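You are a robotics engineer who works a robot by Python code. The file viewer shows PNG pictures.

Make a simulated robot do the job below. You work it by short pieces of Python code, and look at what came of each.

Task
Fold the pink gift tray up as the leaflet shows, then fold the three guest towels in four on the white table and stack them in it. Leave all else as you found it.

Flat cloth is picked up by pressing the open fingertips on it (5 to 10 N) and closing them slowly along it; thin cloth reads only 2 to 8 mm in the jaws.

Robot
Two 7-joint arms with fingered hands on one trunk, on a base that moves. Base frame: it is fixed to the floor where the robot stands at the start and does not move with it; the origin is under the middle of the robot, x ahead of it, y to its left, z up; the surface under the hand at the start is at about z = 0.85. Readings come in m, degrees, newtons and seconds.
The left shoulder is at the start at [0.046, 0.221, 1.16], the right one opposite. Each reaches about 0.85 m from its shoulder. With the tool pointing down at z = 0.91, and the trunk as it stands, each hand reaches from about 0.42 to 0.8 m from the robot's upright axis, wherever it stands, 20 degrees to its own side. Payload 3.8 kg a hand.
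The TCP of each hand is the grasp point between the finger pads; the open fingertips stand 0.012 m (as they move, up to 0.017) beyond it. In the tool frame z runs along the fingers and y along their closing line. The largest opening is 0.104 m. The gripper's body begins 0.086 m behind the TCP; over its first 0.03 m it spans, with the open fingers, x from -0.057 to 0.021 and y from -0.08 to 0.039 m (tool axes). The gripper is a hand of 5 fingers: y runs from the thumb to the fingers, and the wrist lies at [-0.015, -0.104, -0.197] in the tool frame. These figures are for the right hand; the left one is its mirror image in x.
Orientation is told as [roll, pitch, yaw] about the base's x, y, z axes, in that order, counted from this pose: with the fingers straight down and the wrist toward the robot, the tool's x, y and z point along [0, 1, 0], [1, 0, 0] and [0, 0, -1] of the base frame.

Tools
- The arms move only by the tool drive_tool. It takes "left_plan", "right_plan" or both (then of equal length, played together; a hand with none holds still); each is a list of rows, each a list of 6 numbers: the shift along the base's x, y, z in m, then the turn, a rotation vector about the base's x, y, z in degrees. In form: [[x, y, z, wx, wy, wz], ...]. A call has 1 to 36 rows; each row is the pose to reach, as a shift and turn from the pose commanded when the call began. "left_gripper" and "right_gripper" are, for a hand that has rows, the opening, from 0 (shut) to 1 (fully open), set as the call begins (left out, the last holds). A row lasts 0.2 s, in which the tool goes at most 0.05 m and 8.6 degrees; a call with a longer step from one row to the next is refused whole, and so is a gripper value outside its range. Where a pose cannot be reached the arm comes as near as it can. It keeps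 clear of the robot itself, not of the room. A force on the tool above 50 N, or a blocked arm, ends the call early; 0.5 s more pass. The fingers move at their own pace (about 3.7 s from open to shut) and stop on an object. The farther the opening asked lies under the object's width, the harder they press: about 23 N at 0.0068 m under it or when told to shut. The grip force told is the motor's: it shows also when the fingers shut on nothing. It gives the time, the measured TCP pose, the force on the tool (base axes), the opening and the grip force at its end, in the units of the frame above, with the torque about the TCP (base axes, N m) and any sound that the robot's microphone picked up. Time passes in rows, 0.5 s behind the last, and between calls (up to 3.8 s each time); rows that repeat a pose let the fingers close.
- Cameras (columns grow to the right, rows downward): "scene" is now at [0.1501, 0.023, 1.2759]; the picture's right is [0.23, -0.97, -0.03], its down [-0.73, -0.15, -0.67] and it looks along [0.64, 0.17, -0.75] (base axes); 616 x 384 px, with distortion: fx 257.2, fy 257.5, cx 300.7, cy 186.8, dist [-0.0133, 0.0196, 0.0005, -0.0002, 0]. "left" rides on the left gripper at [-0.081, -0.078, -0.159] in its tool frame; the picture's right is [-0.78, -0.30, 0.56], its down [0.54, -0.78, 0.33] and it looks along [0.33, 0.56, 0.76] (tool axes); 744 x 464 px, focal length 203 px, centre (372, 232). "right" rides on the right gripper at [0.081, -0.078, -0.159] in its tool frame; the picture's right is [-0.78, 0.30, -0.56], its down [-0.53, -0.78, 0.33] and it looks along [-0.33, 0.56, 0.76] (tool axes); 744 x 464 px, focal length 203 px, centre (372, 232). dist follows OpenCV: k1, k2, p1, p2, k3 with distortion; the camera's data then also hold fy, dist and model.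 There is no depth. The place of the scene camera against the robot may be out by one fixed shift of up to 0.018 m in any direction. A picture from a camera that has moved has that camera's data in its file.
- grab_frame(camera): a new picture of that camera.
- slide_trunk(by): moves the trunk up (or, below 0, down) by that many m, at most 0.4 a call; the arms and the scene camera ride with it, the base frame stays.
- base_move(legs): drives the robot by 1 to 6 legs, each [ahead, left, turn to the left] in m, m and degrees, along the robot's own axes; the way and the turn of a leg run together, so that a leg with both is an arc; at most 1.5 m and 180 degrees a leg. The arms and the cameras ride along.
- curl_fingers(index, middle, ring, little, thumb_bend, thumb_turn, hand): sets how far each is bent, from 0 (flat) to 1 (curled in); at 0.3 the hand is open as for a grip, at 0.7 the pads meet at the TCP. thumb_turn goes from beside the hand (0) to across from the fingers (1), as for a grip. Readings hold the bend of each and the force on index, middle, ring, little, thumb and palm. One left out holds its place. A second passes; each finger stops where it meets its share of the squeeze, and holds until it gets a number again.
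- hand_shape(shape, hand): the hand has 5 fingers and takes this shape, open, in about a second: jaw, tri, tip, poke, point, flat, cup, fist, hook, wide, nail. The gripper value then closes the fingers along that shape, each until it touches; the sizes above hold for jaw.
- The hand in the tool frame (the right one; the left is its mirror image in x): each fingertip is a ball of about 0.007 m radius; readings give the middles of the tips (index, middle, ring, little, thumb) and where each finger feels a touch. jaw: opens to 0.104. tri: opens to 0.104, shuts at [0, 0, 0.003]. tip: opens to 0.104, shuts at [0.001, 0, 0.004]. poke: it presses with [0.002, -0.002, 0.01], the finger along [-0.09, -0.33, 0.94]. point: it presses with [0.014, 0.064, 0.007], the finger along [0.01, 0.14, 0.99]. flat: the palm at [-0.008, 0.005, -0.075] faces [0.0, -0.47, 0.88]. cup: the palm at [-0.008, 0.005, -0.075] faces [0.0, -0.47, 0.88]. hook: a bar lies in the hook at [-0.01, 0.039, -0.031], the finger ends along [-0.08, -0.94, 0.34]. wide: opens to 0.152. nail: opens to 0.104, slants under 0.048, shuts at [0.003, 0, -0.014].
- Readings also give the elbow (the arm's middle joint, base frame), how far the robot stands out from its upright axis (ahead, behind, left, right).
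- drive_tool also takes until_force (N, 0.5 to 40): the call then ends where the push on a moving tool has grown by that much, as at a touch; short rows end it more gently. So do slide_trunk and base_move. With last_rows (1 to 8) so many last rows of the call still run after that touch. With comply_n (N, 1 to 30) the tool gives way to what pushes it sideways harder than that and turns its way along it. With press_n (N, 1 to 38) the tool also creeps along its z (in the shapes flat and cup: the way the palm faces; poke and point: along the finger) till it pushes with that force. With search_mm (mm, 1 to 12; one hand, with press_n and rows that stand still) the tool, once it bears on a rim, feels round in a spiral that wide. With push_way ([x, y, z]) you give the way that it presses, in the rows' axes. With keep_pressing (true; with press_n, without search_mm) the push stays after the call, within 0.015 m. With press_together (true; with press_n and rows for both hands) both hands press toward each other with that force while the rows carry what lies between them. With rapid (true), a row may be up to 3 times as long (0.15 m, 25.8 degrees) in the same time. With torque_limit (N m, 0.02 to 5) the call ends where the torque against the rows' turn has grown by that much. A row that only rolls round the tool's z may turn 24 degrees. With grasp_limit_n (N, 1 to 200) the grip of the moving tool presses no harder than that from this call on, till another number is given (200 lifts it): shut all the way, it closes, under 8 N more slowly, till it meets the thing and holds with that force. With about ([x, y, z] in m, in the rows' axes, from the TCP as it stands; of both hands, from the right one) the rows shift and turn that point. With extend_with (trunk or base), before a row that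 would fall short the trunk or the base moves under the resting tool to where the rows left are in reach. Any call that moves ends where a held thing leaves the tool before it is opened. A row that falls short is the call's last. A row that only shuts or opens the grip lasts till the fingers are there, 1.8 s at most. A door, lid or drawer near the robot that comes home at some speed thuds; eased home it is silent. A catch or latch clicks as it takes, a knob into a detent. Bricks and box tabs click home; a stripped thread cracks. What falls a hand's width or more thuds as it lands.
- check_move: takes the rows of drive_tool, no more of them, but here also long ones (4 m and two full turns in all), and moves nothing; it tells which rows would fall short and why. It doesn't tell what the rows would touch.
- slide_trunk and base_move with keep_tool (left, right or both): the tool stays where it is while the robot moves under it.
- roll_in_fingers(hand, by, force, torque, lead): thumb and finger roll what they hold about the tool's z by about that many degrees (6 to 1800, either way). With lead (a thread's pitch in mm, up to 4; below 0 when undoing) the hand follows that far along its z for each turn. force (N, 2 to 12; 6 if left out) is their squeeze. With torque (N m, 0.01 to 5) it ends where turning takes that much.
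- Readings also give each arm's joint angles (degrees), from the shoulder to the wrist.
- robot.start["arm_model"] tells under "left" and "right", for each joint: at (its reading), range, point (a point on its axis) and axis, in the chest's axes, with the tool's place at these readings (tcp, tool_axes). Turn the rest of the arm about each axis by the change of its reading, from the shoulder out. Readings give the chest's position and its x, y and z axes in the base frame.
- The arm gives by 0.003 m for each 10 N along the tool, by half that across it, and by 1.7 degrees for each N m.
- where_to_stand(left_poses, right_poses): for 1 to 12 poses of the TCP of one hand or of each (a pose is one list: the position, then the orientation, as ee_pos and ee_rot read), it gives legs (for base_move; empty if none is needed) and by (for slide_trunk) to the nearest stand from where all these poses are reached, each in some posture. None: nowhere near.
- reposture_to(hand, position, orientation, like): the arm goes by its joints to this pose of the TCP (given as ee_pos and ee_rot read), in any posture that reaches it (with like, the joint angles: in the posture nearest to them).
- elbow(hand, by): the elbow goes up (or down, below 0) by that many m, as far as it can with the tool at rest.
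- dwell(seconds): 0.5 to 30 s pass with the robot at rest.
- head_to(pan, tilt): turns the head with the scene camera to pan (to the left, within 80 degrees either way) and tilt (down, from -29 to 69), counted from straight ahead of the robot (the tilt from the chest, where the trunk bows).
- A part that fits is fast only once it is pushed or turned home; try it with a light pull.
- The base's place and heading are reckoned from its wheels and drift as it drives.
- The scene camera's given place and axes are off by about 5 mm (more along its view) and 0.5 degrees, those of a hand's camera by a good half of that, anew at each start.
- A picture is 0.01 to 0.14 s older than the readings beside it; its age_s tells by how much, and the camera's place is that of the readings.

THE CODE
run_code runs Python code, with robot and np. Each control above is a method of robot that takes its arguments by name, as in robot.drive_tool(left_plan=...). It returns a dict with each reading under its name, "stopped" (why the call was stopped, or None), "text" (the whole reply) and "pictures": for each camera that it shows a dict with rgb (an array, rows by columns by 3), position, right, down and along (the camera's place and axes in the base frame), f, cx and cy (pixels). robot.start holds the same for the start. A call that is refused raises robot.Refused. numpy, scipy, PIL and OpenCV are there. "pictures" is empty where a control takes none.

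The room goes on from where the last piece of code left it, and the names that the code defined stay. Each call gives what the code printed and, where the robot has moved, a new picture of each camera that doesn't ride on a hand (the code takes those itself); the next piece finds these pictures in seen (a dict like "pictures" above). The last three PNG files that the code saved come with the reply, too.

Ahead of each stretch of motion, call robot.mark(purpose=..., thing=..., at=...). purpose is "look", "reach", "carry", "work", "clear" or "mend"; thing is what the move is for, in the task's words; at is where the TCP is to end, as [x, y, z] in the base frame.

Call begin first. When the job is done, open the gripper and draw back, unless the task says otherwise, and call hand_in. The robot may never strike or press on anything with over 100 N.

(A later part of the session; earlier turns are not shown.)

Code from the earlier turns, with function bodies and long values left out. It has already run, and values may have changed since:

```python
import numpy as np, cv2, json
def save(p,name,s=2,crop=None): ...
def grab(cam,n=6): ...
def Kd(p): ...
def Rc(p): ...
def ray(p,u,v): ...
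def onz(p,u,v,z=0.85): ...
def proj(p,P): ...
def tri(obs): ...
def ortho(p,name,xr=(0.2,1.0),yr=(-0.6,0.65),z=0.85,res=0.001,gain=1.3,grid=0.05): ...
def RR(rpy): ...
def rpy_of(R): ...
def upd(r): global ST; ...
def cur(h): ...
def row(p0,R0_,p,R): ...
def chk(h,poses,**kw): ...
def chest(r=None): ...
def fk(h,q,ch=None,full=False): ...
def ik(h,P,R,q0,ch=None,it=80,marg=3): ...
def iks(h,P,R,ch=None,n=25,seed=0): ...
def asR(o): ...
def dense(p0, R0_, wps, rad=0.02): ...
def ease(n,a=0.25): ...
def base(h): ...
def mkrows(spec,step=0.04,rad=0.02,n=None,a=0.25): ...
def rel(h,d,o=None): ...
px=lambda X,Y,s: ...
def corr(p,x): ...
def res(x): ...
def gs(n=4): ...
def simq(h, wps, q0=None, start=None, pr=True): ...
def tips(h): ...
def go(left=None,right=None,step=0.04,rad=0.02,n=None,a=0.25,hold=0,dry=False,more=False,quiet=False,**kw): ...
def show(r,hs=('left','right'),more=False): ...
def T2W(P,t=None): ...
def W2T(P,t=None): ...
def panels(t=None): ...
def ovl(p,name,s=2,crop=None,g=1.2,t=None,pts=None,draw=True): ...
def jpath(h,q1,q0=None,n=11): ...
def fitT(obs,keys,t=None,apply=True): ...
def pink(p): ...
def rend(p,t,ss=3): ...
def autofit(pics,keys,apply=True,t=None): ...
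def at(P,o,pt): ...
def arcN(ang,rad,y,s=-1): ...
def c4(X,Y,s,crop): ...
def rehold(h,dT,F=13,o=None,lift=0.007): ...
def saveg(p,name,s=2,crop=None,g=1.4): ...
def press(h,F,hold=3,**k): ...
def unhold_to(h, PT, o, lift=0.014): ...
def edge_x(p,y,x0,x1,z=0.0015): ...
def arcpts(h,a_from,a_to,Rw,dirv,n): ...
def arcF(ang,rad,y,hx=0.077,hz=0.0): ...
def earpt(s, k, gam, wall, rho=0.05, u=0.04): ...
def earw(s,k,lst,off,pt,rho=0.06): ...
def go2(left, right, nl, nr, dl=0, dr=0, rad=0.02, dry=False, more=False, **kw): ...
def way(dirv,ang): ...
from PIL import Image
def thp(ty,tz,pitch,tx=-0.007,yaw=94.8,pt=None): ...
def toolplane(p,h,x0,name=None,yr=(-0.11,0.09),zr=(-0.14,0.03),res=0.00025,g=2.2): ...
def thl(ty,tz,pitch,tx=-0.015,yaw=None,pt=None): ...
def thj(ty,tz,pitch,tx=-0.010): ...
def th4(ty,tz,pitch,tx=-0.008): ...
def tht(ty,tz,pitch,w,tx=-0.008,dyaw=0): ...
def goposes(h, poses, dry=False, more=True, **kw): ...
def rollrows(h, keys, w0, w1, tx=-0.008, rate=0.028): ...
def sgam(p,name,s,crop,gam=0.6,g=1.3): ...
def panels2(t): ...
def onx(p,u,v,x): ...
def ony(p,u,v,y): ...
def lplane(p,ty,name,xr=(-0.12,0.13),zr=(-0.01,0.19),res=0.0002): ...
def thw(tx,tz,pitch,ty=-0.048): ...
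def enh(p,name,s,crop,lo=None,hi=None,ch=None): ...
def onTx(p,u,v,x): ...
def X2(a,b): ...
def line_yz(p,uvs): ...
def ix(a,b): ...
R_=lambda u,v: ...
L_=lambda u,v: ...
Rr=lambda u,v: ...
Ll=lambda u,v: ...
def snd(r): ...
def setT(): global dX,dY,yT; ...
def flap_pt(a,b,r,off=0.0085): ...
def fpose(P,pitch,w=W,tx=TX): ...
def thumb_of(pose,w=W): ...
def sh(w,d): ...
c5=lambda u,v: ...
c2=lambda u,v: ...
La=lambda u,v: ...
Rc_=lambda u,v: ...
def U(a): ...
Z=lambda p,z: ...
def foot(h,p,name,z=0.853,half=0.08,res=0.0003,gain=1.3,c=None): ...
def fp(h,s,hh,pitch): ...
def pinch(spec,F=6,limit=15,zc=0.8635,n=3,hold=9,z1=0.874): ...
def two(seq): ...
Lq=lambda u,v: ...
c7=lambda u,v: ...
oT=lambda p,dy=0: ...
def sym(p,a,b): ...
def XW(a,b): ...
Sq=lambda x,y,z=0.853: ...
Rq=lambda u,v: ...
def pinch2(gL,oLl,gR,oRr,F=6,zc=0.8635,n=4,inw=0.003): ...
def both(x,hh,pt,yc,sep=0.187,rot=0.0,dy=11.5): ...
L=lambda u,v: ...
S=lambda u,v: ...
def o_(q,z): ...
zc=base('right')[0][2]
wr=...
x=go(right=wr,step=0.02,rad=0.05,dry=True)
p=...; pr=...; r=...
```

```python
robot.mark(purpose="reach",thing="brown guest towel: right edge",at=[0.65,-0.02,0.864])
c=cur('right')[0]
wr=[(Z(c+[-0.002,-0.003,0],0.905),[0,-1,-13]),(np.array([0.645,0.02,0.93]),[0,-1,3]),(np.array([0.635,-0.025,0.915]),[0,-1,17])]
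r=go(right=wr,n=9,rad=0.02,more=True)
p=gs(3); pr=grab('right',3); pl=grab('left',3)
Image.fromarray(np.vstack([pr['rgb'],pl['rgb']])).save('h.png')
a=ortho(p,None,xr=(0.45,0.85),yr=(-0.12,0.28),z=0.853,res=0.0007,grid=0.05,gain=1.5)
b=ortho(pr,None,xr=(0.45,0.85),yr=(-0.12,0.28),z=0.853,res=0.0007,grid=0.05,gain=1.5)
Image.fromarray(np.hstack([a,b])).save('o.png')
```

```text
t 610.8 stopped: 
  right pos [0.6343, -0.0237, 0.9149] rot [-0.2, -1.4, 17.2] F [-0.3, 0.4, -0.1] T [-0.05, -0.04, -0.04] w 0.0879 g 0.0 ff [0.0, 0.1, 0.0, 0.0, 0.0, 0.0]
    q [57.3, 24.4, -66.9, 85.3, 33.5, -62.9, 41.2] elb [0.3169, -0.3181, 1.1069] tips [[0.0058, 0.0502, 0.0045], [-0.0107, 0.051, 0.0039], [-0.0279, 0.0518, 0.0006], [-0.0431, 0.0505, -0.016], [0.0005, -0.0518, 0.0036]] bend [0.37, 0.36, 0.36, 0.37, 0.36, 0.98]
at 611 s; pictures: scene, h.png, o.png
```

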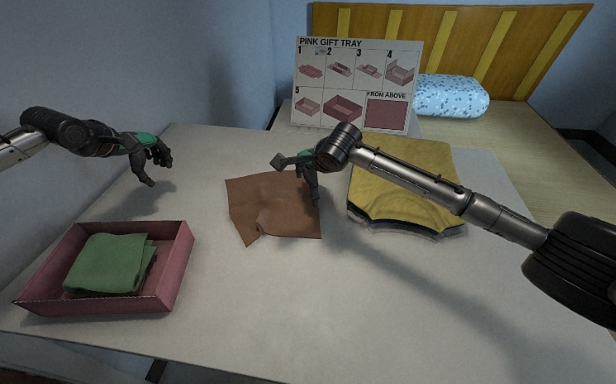

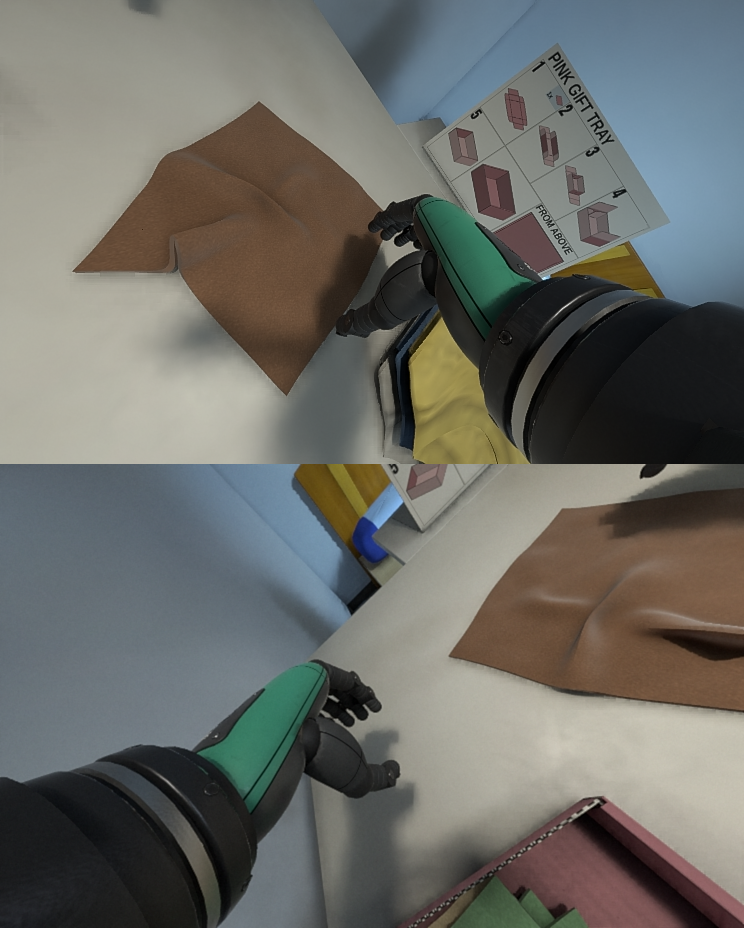

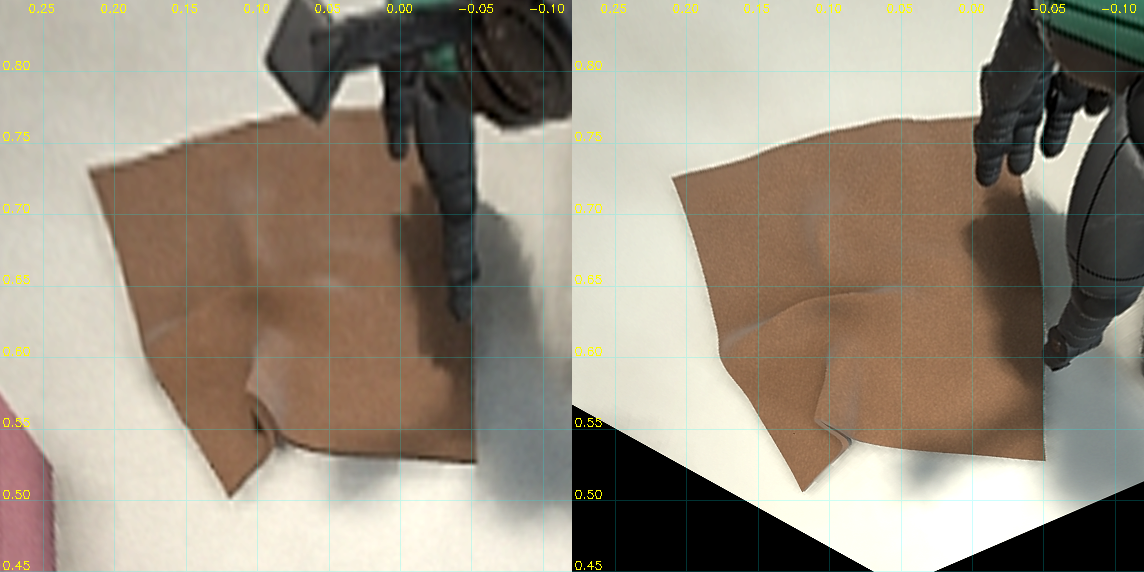

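```python
gL=np.array([0.620,0.155,0]); gR=np.array([0.652,-0.020,0])
oLl=[0,-0.5,10.4-14]; oRr=[0,-0.5,10.4+14]
robot.mark(purpose="reach",thing="brown guest towel: middle of both side edges",at=[0.620,0.155,0.864])
wl=[(Z(gL+[0.002,0.03,0],0.92),[0,-1.5,-5]),(Z(gL,0.884),oLl)]; wr=[(Z(gR,0.884),oRr)]
x=go(left=wl,right=wr,n=9,dry=True)
if 'every row is in reach' in x['text']:
    r=go(left=wl,right=wr,n=9,right_gripper=0.47,more=True)
    p=gs(3); pr=grab('right',3); pl=grab('left',3)
    c=np.array([0.635,0.07,0])
    a=foot('left',pl,None,half=0.17,res=0.0006,c=c,gain=1.6); b=foot('right',pr,None,half=0.17,res=0.0006,c=c,gain=1.6)
    Image.fromarray(np.hstack([a,b])).save('o.png')
    sgam(p,'s.png',4,(170,100,400,270))
```

```text
9 rows; every row is in reach
left fingertips at the last pose, as now bent (base frame): [[0.652, 0.147, 0.877], [0.654, 0.164, 0.877], [0.655, 0.18, 0.88], [0.658, 0.196, 0.893], [0.589, 0.157, 0.877]]
right fingertips at the last pose, as now bent (base frame): [[0.695, 0.007, 0.88], [0.703, -0.008, 0.88], [0.71, -0.023, 0.884], [0.716, -0.037, 0.9], [0.604, -0.041, 0.88]]
t 613.8 stopped: 
  left pos [0.6218, 0.1553, 0.8808] rot [0.1, -0.3, -4.0] F [0.0, 0.0, -0.4] T [0.03, -0.04, 0.02] w 0.0489 g 0.0 ff [0.0, 0.0, 0.1, 0.0, 0.0, 0.0]
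    q [45.5, 39.2, -57.2, 93.3, 29.7, -62.8, 45.7] elb [0.2631, 0.3861, 1.091] tips [[-0.0059, 0.0311, 0.0034], [0.0102, 0.032, 0.0043], [0.026, 0.0326, 0.0012], [0.0429, 0.0343, -0.0118], [-0.0001, -0.0318, 0.0029]] bend [0.51, 0.51, 0.51, 0.51, 0.5, 1.0]
  right pos [0.6515, -0.0192, 0.8839] rot [-0.1, -0.5, 24.3] F [-0.6, 0.3, 0.0] T [-0.05, -0.09, -0.05] w 0.0484 g 0.2 ff [0.1, 0.0, 0.0, 0.0, 0.0, 0.0]
    q [57.6, 21.2, -67.8, 75.1, 39.6, -54.8, 29.1] elb [0.322, -0.3019, 1.104] tips [[0.0052, 0.0305, 0.0033], [-0.0111, 0.0311, 0.0048], [-0.0285, 0.0328, 0.0001], [-0.0416, 0.034, -0.0123], [-0.0008, -0.032, 0.0033]] bend [0.51, 0.51, 0.51, 0.51, 0.51, 1.0]
at 614 s; pictures: scene, o.png, s.png
```

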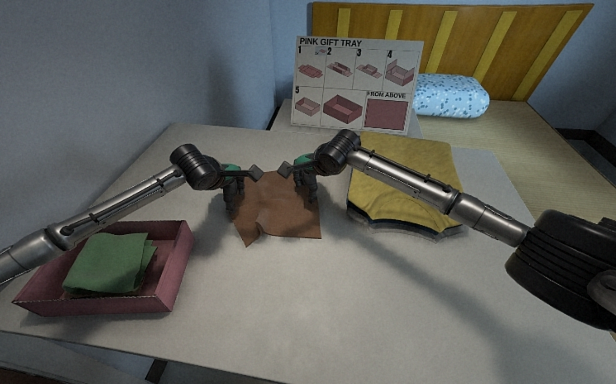

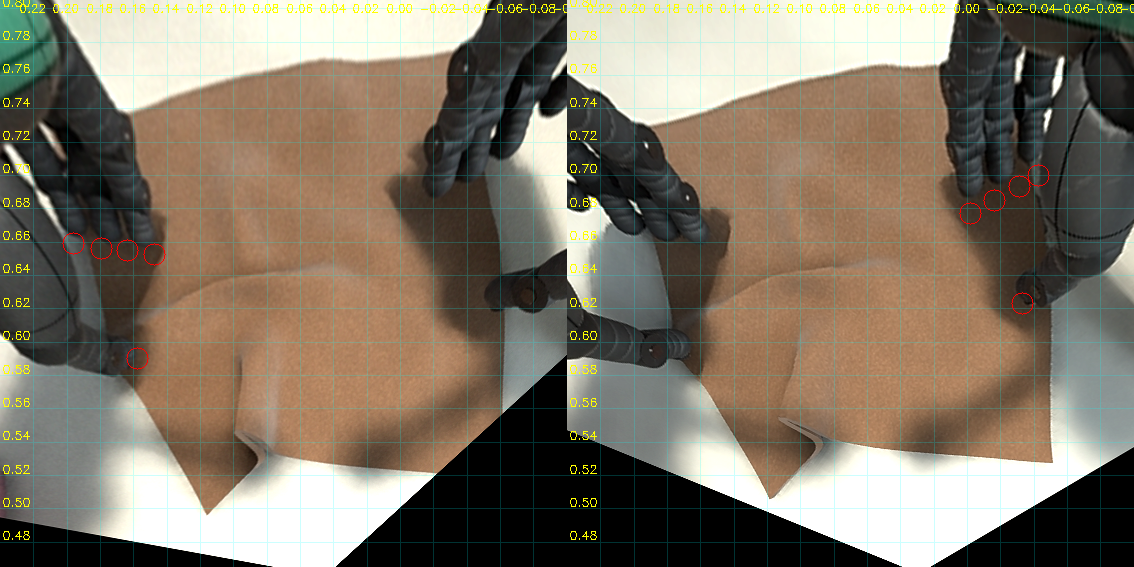

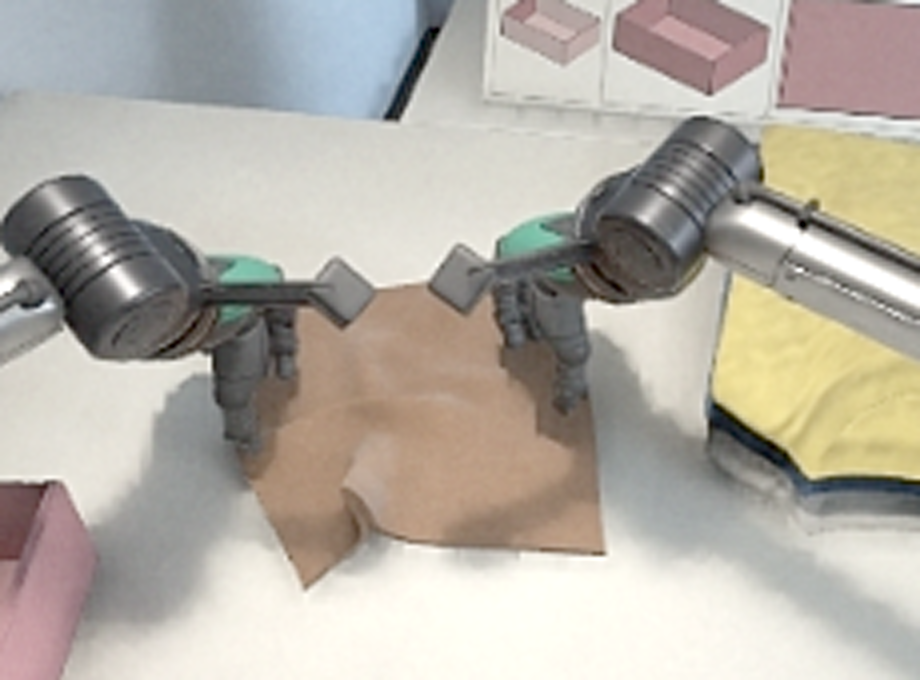

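```python
u_,v_=U(10.4)
gL=np.array([0.620,0.151,0]); gR=np.array([0.652,-0.021,0])
go(left=[(Z(gL,0.872),oLl),(Z(gL,0.8635),oLl)],right=[(Z(gR,0.872),oRr),(Z(gR,0.8635),oRr)],n=3,rad=0.005,quiet=True)
robot.mark(purpose="work",thing="brown guest towel: spread it flat",at=[float(v) for v in Z(gL+0.018*v_,0.864)])
go(left=[rel('left',[0,0,0])],right=[rel('right',[0,0,0])],n=1,hold=1,press_n=4,quiet=True)
zl=base('left')[0][2]; zr=base('right')[0][2]
gL2=gL+0.018*v_; gR2=gR-0.006*v_
oLl=[0,-0.5,10.4-13]; oRr=[0,-0.5,10.4+12]
r=go(left=[(Z(gL2,zl),oLl)],right=[(Z(gR2,zr),oRr)],n=5,press_n=4,more=True)
p=gs(3); pr=grab('right',3); pl=grab('left',3)
c=np.array([0.635,0.07,0])
a=foot('left',pl,None,half=0.17,res=0.0006,c=c,gain=1.6); b=foot('right',pr,None,half=0.17,res=0.0006,c=c,gain=1.6)
Image.fromarray(np.hstack([a,b])).save('o.png')
sgam(p,'s.png',4,(170,100,400,270))
```

```text
t 617.2 stopped: 
  left pos [0.6184, 0.1666, 0.8658] rot [0.2, -0.7, -2.9] F [0.6, -2.6, 5.1] T [0.07, 0.04, 0.03] w 0.0489 g 0.0 ff [0.0, 0.0, 0.1, 0.1, 0.1, 0.0]
    q [43.3, 40.0, -56.9, 92.8, 27.9, -60.8, 46.8] elb [0.255, 0.39, 1.0859] tips [[-0.0053, 0.0306, 0.0044], [0.0113, 0.0322, 0.0034], [0.026, 0.0326, 0.0012], [0.0429, 0.0343, -0.0118], [-0.0005, -0.0329, 0.0025]] bend [0.51, 0.51, 0.51, 0.51, 0.52, 1.0]
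  right pos [0.6519, -0.0246, 0.8625] rot [0.2, -0.8, 22.3] F [-0.3, 1.7, 3.7] T [-0.05, 0.01, -0.05] w 0.0489 g 0.1 ff [0.0, 0.0, 0.0, 0.0, 0.0, 0.0]
    q [55.6, 20.6, -67.8, 72.9, 37.1, -52.5, 30.8] elb [0.3169, -0.299, 1.096] tips [[0.0052, 0.0305, 0.0033], [-0.0111, 0.0321, 0.0041], [-0.0285, 0.0328, 0.0001], [-0.0416, 0.034, -0.0123], [0.001, -0.0316, 0.0029]] bend [0.51, 0.51, 0.51, 0.51, 0.51, 1.0]
at 617 s; pictures: scene, o.png, s.png
```

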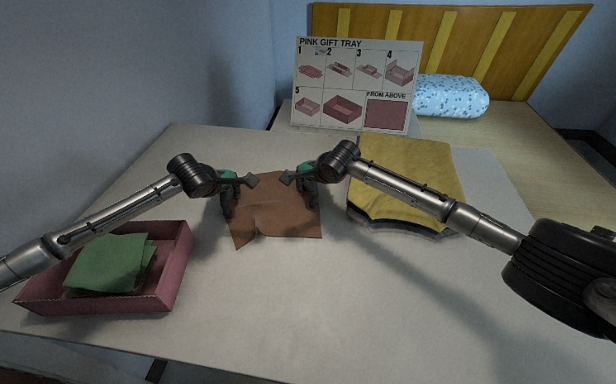

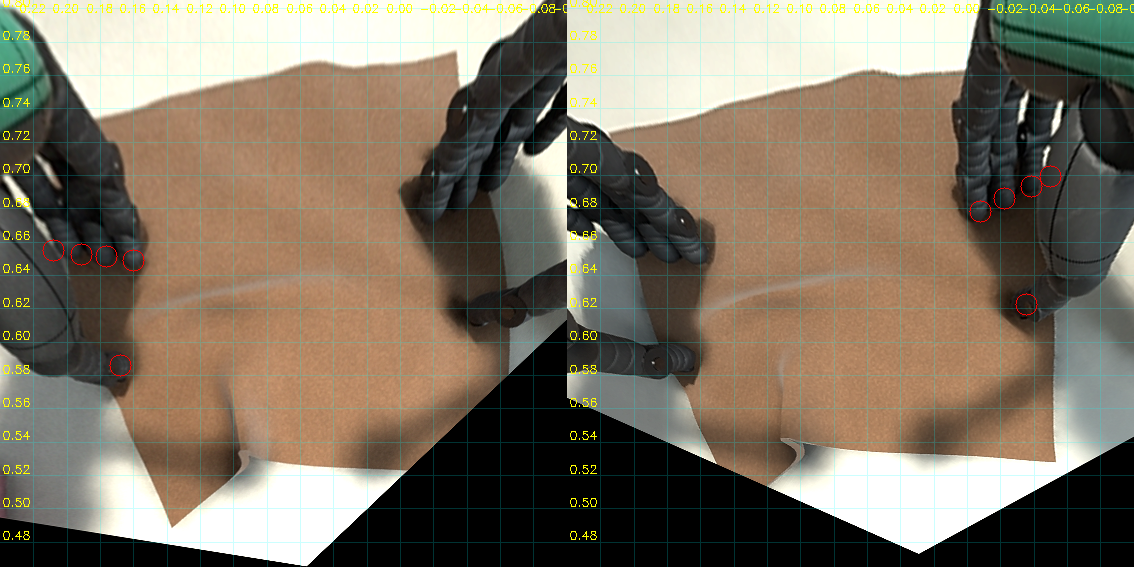

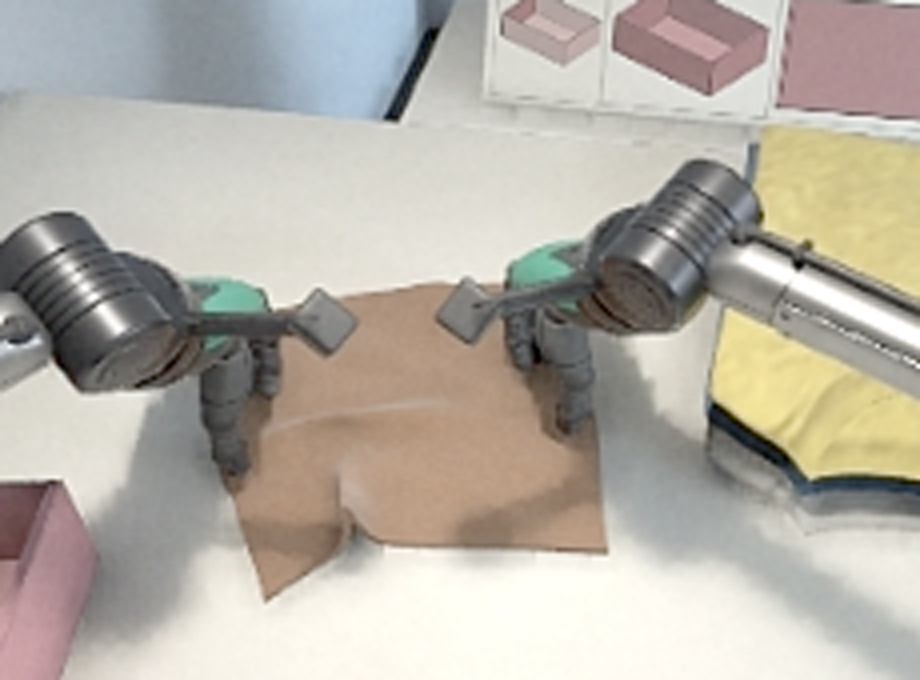

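```python
robot.mark(purpose="work",thing="brown guest towel: first fold",at=[0.48,0.135,0.876])
r=go(left=[rel('left',-0.004*v_)],right=[rel('right',0.004*v_)],n=8,a=0.1,hold=1,press_n=6,grasp_limit_n=15,left_gripper=0,right_gripper=0,more=True)
a_=cur('left')[0]; b_=cur('right')[0]; m=(a_+b_)/2; print(m, np.linalg.norm((a_-b_)[:2]))
p=gs(3); pr=grab('right',3); pl=grab('left',3)
Image.fromarray(np.vstack([pr['rgb'],pl['rgb']])).save('h.png')
sgam(p,'s.png',4,(170,100,400,270))
```

```text
t 621.5 stopped: 
  left pos [0.6192, 0.1644, 0.8681] rot [0.1, -0.5, -2.8] F [0.3, -0.5, 5.8] T [0.06, 0.0, 0.04] w 0.0 g 14.3 ff [0.0, 0.1, 0.0, 0.0, 0.0, 0.0]
    q [43.7, 39.6, -56.8, 92.6, 28.1, -61.3, 46.6] elb [0.257, 0.388, 1.0862] tips [[-0.0036, 0.0053, 0.0041], [0.0099, 0.0051, 0.0052], [0.0268, -0.0005, 0.0007], [0.0411, 0.0009, -0.0126], [0.0, -0.0132, 0.0034]] bend [0.68, 0.7, 0.72, 0.72, 0.68, 1.0]
  right pos [0.6514, -0.021, 0.8638] rot [0.2, -0.9, 22.4] F [-0.6, 0.9, 4.9] T [-0.01, -0.06, -0.06] w 0.0 g 14.9 ff [0.0, 0.0, 0.1, 0.0, 0.0, 0.0]
    q [55.5, 20.3, -67.7, 73.1, 36.7, -52.7, 31.2] elb [0.3171, -0.2972, 1.0949] tips [[0.0099, -0.0005, 0.0041], [-0.0098, 0.0009, 0.0029], [-0.0283, 0.0005, -0.0002], [-0.0428, 0.0021, -0.013], [-0.0005, -0.0158, 0.0043]] bend [0.7, 0.71, 0.72, 0.72, 0.66, 1.0]
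[0.6353  0.0717  0.86595] 0.1881754500459611
at 621 s; pictures: scene, h.png, s.png
```

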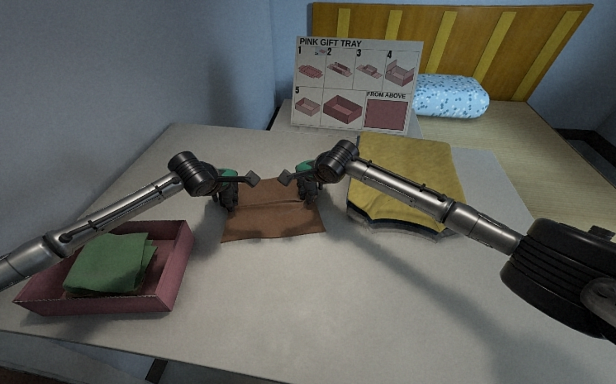

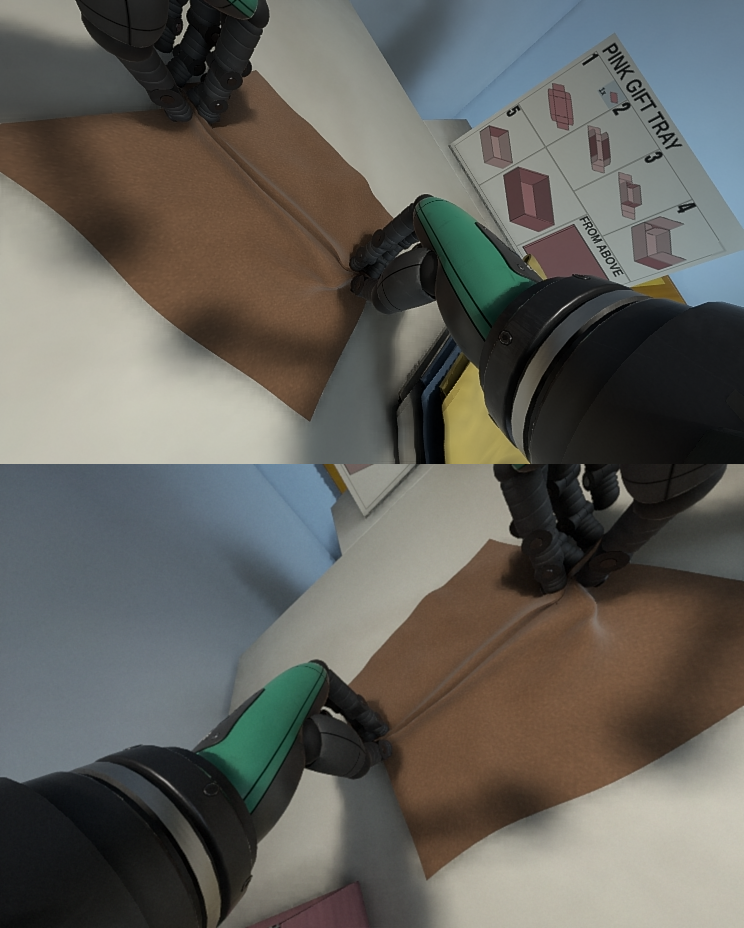

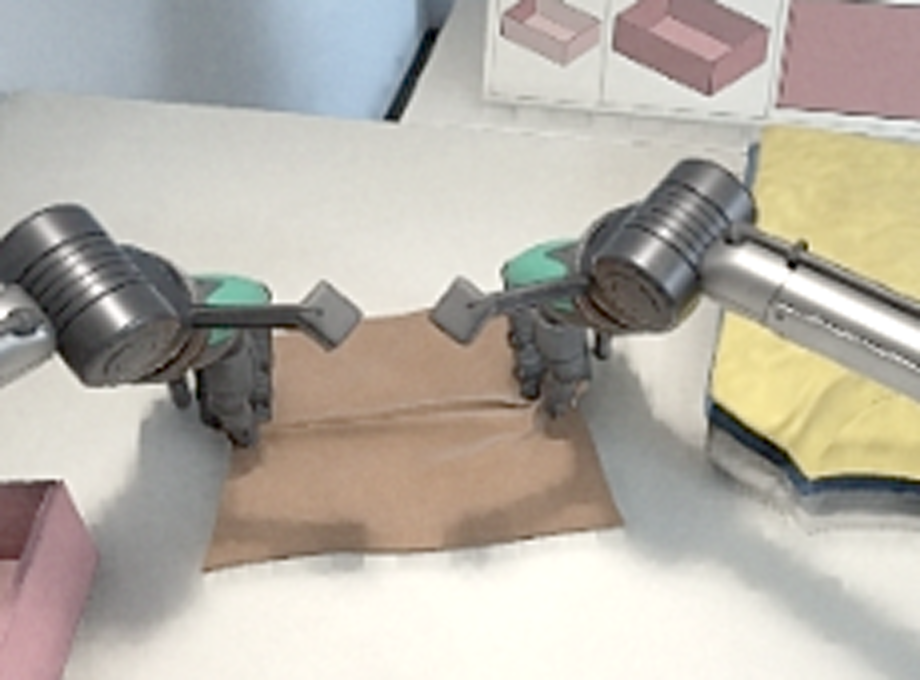

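```python
w=two([(0.636,0.05,-1,0.071,0.187,9.5),(0.645,0.115,-3,0.064,0.187,6),(0.695,0.139,-5,0.045,0.188,0)])
x=go(**w,step=0.02,dry=True)
if 'every row is in reach' in x['text']:
    r=go(**w,step=0.02,more=True)
    p=gs(3); pr=grab('right',3); pl=grab('left',3)
    Image.fromarray(np.vstack([pr['rgb'],pl['rgb']])).save('h.png')
    sgam(p,'s.png',4,(170,70,400,240))
```

```text
10 rows; every row is in reach
left fingertips at the last pose, as now bent (base frame): [[0.701, 0.134, 0.982], [0.703, 0.148, 0.982], [0.701, 0.166, 0.986], [0.705, 0.18, 0.999], [0.684, 0.142, 0.982]]
right fingertips at the last pose, as now bent (base frame): [[0.693, -0.038, 0.983], [0.698, -0.058, 0.984], [0.7, -0.075, 0.987], [0.704, -0.09, 1.0], [0.679, -0.051, 0.981]]
t 623.9 stopped: 
  left pos [0.6963, 0.139, 0.9873] rot [0.3, -4.8, -11.7] F [-0.1, -1.0, -0.7] T [0.05, -0.04, 0.05] w 0.0 g 14.7 ff [0.1, 0.1, 0.0, 0.0, 0.0, 0.1]
    q [57.8, 32.3, -52.3, 83.2, 39.3, -64.3, 28.7] elb [0.3087, 0.3571, 1.1241] tips [[-0.0036, 0.0053, 0.0041], [0.0112, 0.0051, 0.0051], [0.0268, -0.0005, 0.0007], [0.0411, 0.0009, -0.0126], [-0.0006, -0.0119, 0.004]] bend [0.67, 0.7, 0.72, 0.72, 0.68, 1.0]
  right pos [0.6949, -0.0481, 0.9864] rot [-0.1, -5.2, 11.6] F [-0.4, 1.1, -0.4] T [-0.05, -0.08, -0.06] w 0.0 g 15.3 ff [0.0, 0.1, 0.1, 0.1, 0.0, 0.1]
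    q [63.9, 22.3, -61.9, 78.5, 35.0, -65.1, 39.2] elb [0.3369, -0.308, 1.1351] tips [[0.0049, 0.0021, 0.0034], [-0.0101, 0.0009, 0.004], [-0.0283, 0.0005, -0.0002], [-0.0428, 0.0021, -0.013], [-0.0019, -0.0154, 0.0039]] bend [0.7, 0.71, 0.72, 0.72, 0.66, 1.0]
at 624 s; pictures: scene, h.png, s.png
```

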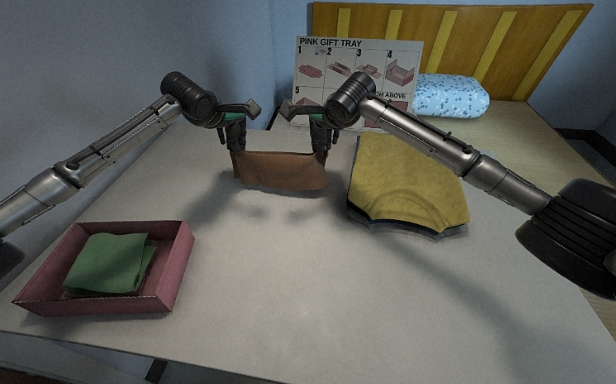

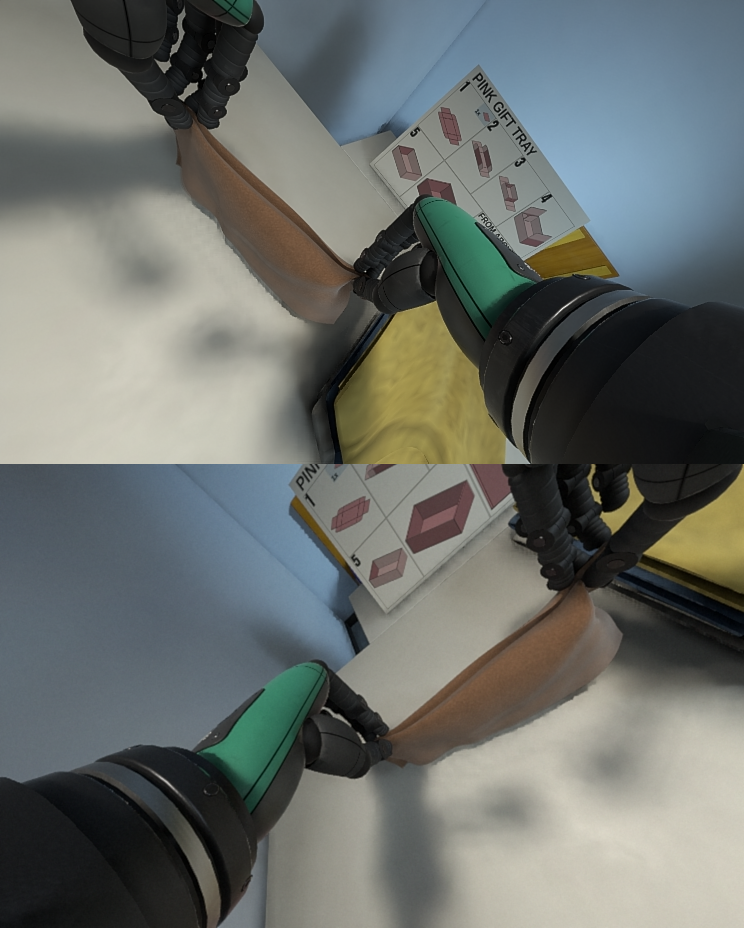

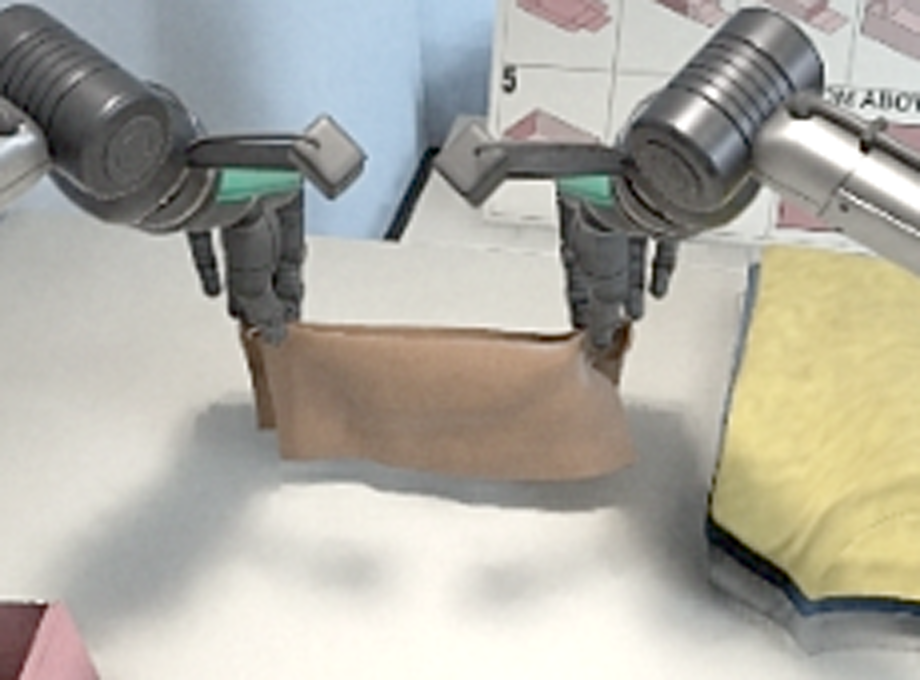

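```python
print('nr',XW((p,(328.5,185.2)),(pl,(622,173))), XW((p,(328.5,185.2)),(pr,(333,323))), XW((pl,(622,173)),(pr,(333,323))))
print('nl',XW((p,(240,184.5)),(pr,(183,193))), XW((p,(240,184.5)),(pl,(405,302))))
sgam(pr,'r.png',4,(150,100,390,340)); sgam(pl,'l.png',4,(370,100,640,320))
```

```text
nr (array([ 0.6547, -0.0769,  0.9024]), np.float64(0.0008)) (array([ 0.6692, -0.0789,  0.8883]), np.float64(0.0005)) (array([ 0.6533, -0.0647,  0.9241]), np.float64(0.0085))
nl (array([0.691 , 0.1572, 0.8652]), np.float64(0.0144)) (array([0.7085, 0.1724, 0.8545]), np.float64(0.0075))
at 624 s; pictures: r.png, l.png
```

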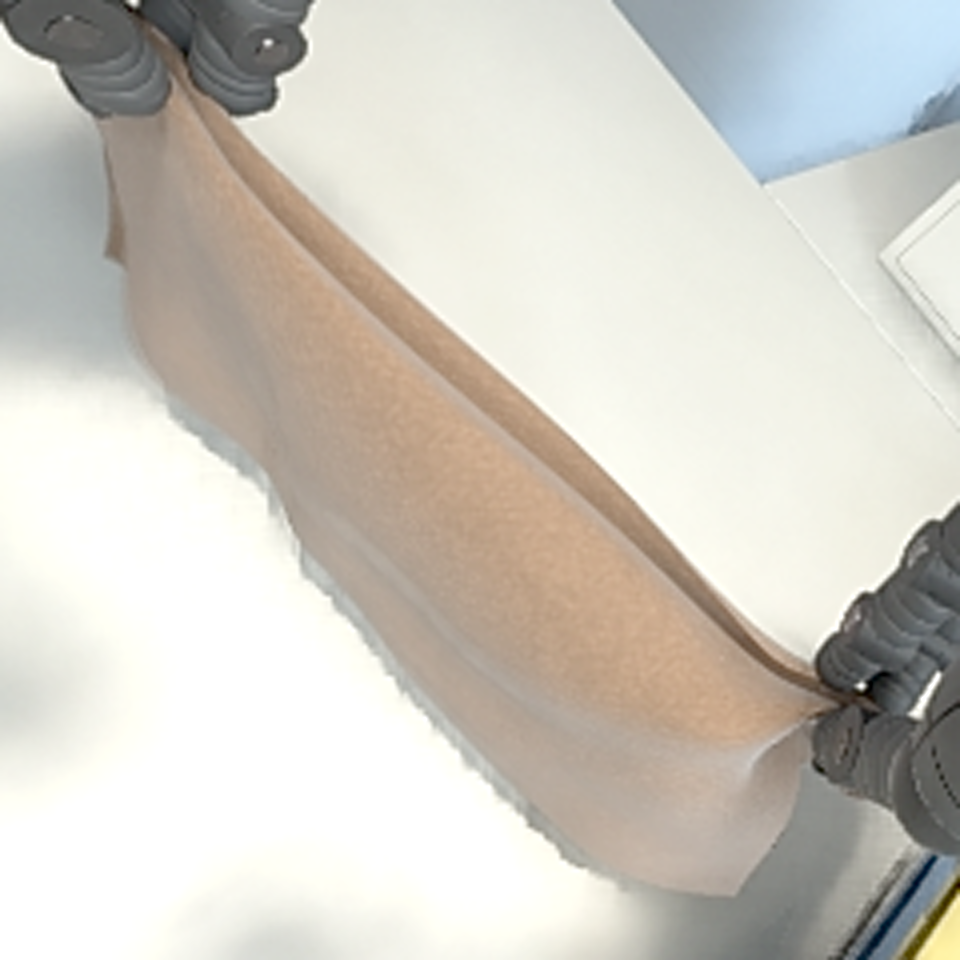

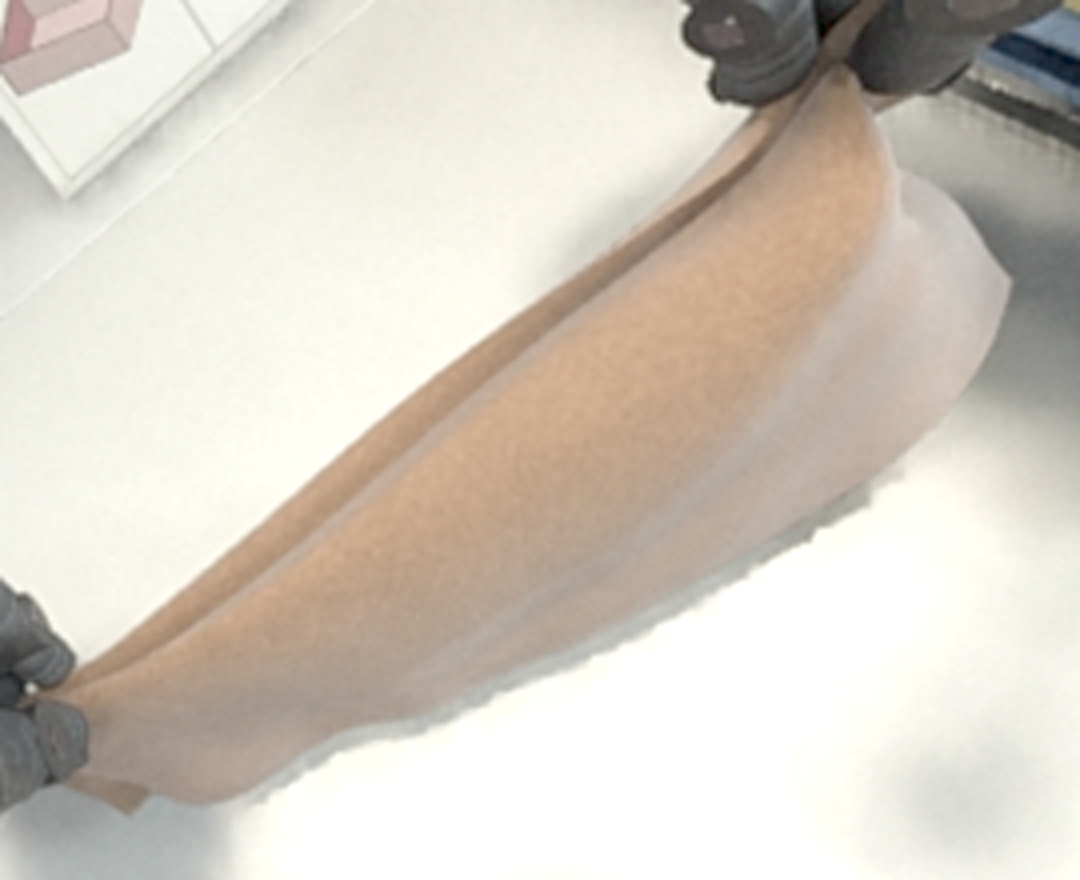

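```python
x=0.695
w=two([(x-0.035,0.112,-9,0.042,0.187),(x-0.075,0.088,-15,0.04,0.186),(x-0.122,0.05,-23,0.04,0.185),(x-0.155,0.03,-30,0.04,0.185),(x-0.19,0.026,-33,0.04,0.185)])
c=go(**w,step=0.017,dry=True)
if 'every row is in reach' in c['text']:
    r=go(**w,step=0.017,more=True)
    p=gs(3); pr=grab('right',3); pl=grab('left',3)
    Image.fromarray(np.vstack([pr['rgb'],pl['rgb']])).save('h.png')
    sgam(p,'s.png',4,(170,130,400,300))
```

```text
16 rows; every row is in reach
left fingertips at the last pose, as now bent (base frame): [[0.512, 0.127, 0.872], [0.515, 0.142, 0.872], [0.511, 0.159, 0.873], [0.509, 0.175, 0.885], [0.498, 0.134, 0.864]]
right fingertips at the last pose, as now bent (base frame): [[0.507, -0.046, 0.871], [0.51, -0.061, 0.871], [0.51, -0.079, 0.874], [0.508, -0.095, 0.886], [0.495, -0.056, 0.862]]
t 629.1 stopped: 
  left pos [0.5069, 0.1329, 0.8749] rot [0.2, -32.8, -11.5] F [0.9, -0.3, 2.0] T [0.05, -0.03, 0.05] w 0.0 g 14.5 ff [0.0, 0.0, 0.0, 0.0, 0.1, 0.0]
    q [5.5, 51.2, -48.0, 120.5, -35.0, -42.6, 80.4] elb [0.1158, 0.435, 1.0578] tips [[-0.0051, 0.0053, 0.0052], [0.0105, 0.0057, 0.0056], [0.0268, -0.0005, 0.0007], [0.0411, 0.0009, -0.0126], [0.0002, -0.0112, 0.003]] bend [0.66, 0.7, 0.72, 0.72, 0.68, 1.0]
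  right pos [0.5051, -0.0512, 0.8746] rot [-0.2, -33.1, 11.9] F [0.2, 0.3, 0.9] T [-0.03, -0.02, -0.06] w 0.0 g 15.0 ff [0.0, 0.0, 0.0, 0.0, 0.0, 0.0]
    q [23.6, 42.4, -69.4, 116.6, -35.8, -55.9, 83.5] elb [0.178, -0.3981, 1.042] tips [[0.0049, 0.0021, 0.0034], [-0.0104, 0.0027, 0.0042], [-0.0283, 0.0005, -0.0002], [-0.0428, 0.0021, -0.013], [-0.0032, -0.0139, 0.003]] bend [0.7, 0.71, 0.72, 0.72, 0.66, 1.0]
at 629 s; pictures: scene, h.png, s.png
```

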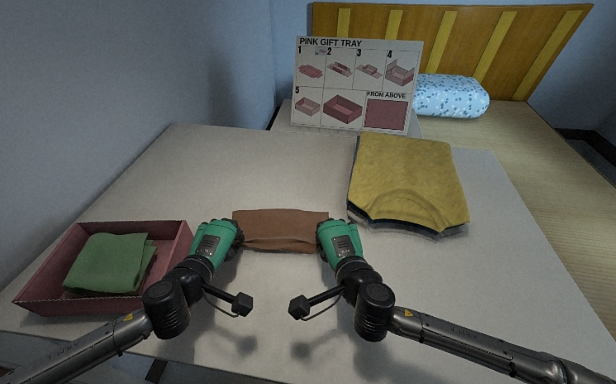

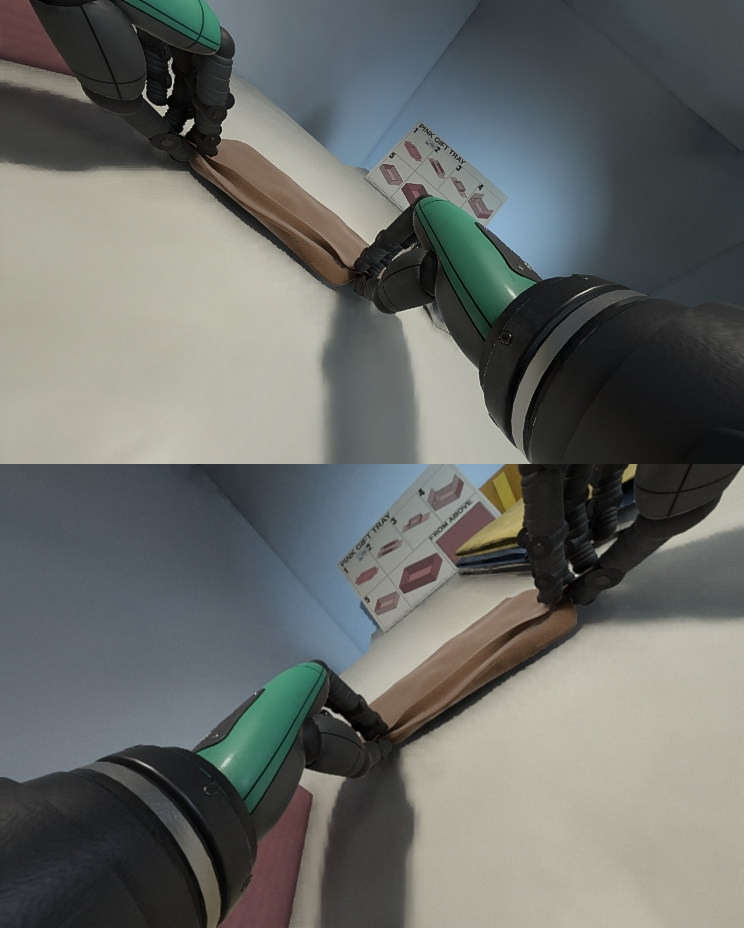

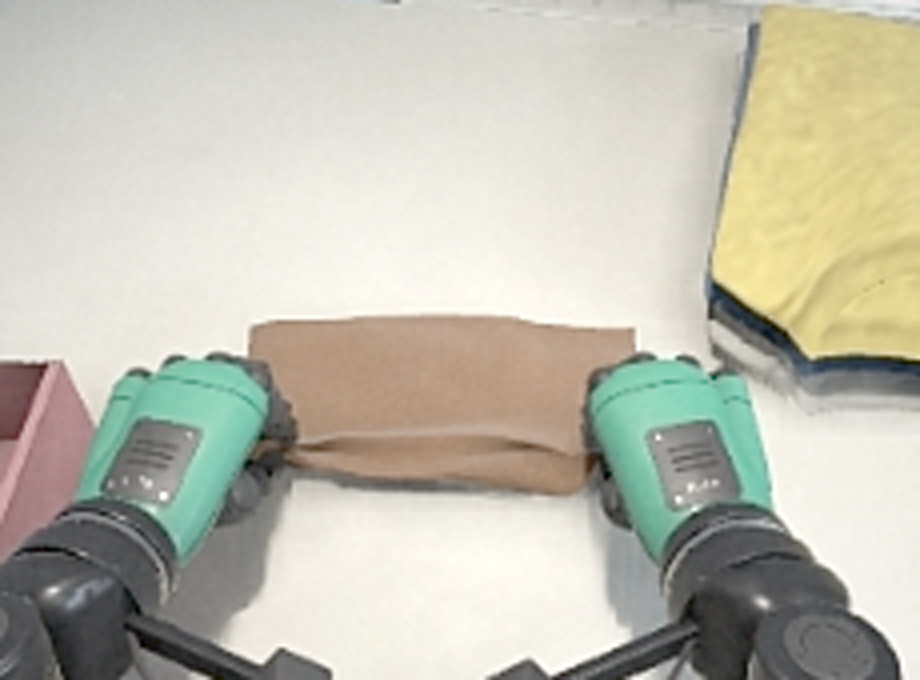

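```python
robot.mark(purpose="clear",thing="brown guest towel",at=[0.485,0.14,0.935])
w=two([(0.500,0.031,-30,0.04,0.186),(0.490,0.038,-25,0.04,0.188),(0.483,0.05,-21,0.04,0.192),(0.485,0.085,-16,0.04,0.22)])
c=go(**w,n=9,rad=0.005,dry=True)
if 'every row is in reach' in c['text']:
    r=go(**w,n=9,rad=0.005,left_gripper=0.47,right_gripper=0.52,more=True)
    p=gs(3); pr=grab('right',3); pl=grab('left',3)
    Image.fromarray(np.vstack([pr['rgb'],pl['rgb']])).save('h.png')
    sgam(p,'s.png',4,(170,130,400,300))
    c=np.array([0.56,0.04,0])
    a=foot('left',pl,None,z=0.858,half=0.16,res=0.0006,c=c,gain=1.6); b=ortho(p,None,xr=(0.40,0.72),yr=(-0.12,0.20),z=0.858,res=0.0006,grid=0.02,gain=1.6)
    n_=min(a.shape[0],b.shape[0]); Image.fromarray(np.hstack([a[:n_],b[:n_]])).save('o.png')
```

```text
9 rows; every row is in reach
left fingertips at the last pose, as now bent (base frame): [[0.492, 0.145, 0.93], [0.495, 0.159, 0.93], [0.491, 0.177, 0.932], [0.492, 0.192, 0.945], [0.476, 0.152, 0.927]]
right fingertips at the last pose, as now bent (base frame): [[0.487, -0.063, 0.929], [0.49, -0.078, 0.929], [0.49, -0.096, 0.933], [0.492, -0.111, 0.946], [0.473, -0.074, 0.926]]
t 631.4 stopped: 
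  left pos [0.4857, 0.1508, 0.9331] rot [0.1, -16.1, -11.9] F [0.0, -0.5, -0.3] T [0.07, -0.04, 0.06] w 0.0491 g 0.1 ff [0.0, 0.0, 0.0, 0.1, 0.1, 0.0]
    q [18.3, 61.3, -46.6, 133.6, 6.9, -57.6, 60.5] elb [0.1491, 0.4671, 1.1089] tips [[-0.0058, 0.0319, 0.0041], [0.0105, 0.0317, 0.004], [0.0268, 0.0322, -0.0003], [0.0414, 0.0342, -0.0125], [-0.0004, -0.0329, 0.0034]] bend [0.51, 0.51, 0.51, 0.51, 0.5, 1.0]
  right pos [0.4842, -0.0692, 0.9322] rot [0.1, -16.3, 11.5] F [-0.4, 0.4, -0.3] T [-0.04, -0.09, -0.08] w 0.0541 g 0.0 ff [0.0, 0.0, 0.1, 0.0, 0.1, 0.1]
    q [33.6, 47.4, -64.4, 130.0, 0.7, -70.0, 65.6] elb [0.207, -0.4181, 1.0771] tips [[0.0054, 0.0335, 0.0044], [-0.011, 0.035, 0.0041], [-0.027, 0.0343, 0.0007], [-0.0436, 0.0369, -0.0128], [-0.0001, -0.0352, 0.0038]] bend [0.49, 0.49, 0.49, 0.49, 0.48, 1.0]
at 631 s; pictures: scene, h.png, s.png, o.png
```

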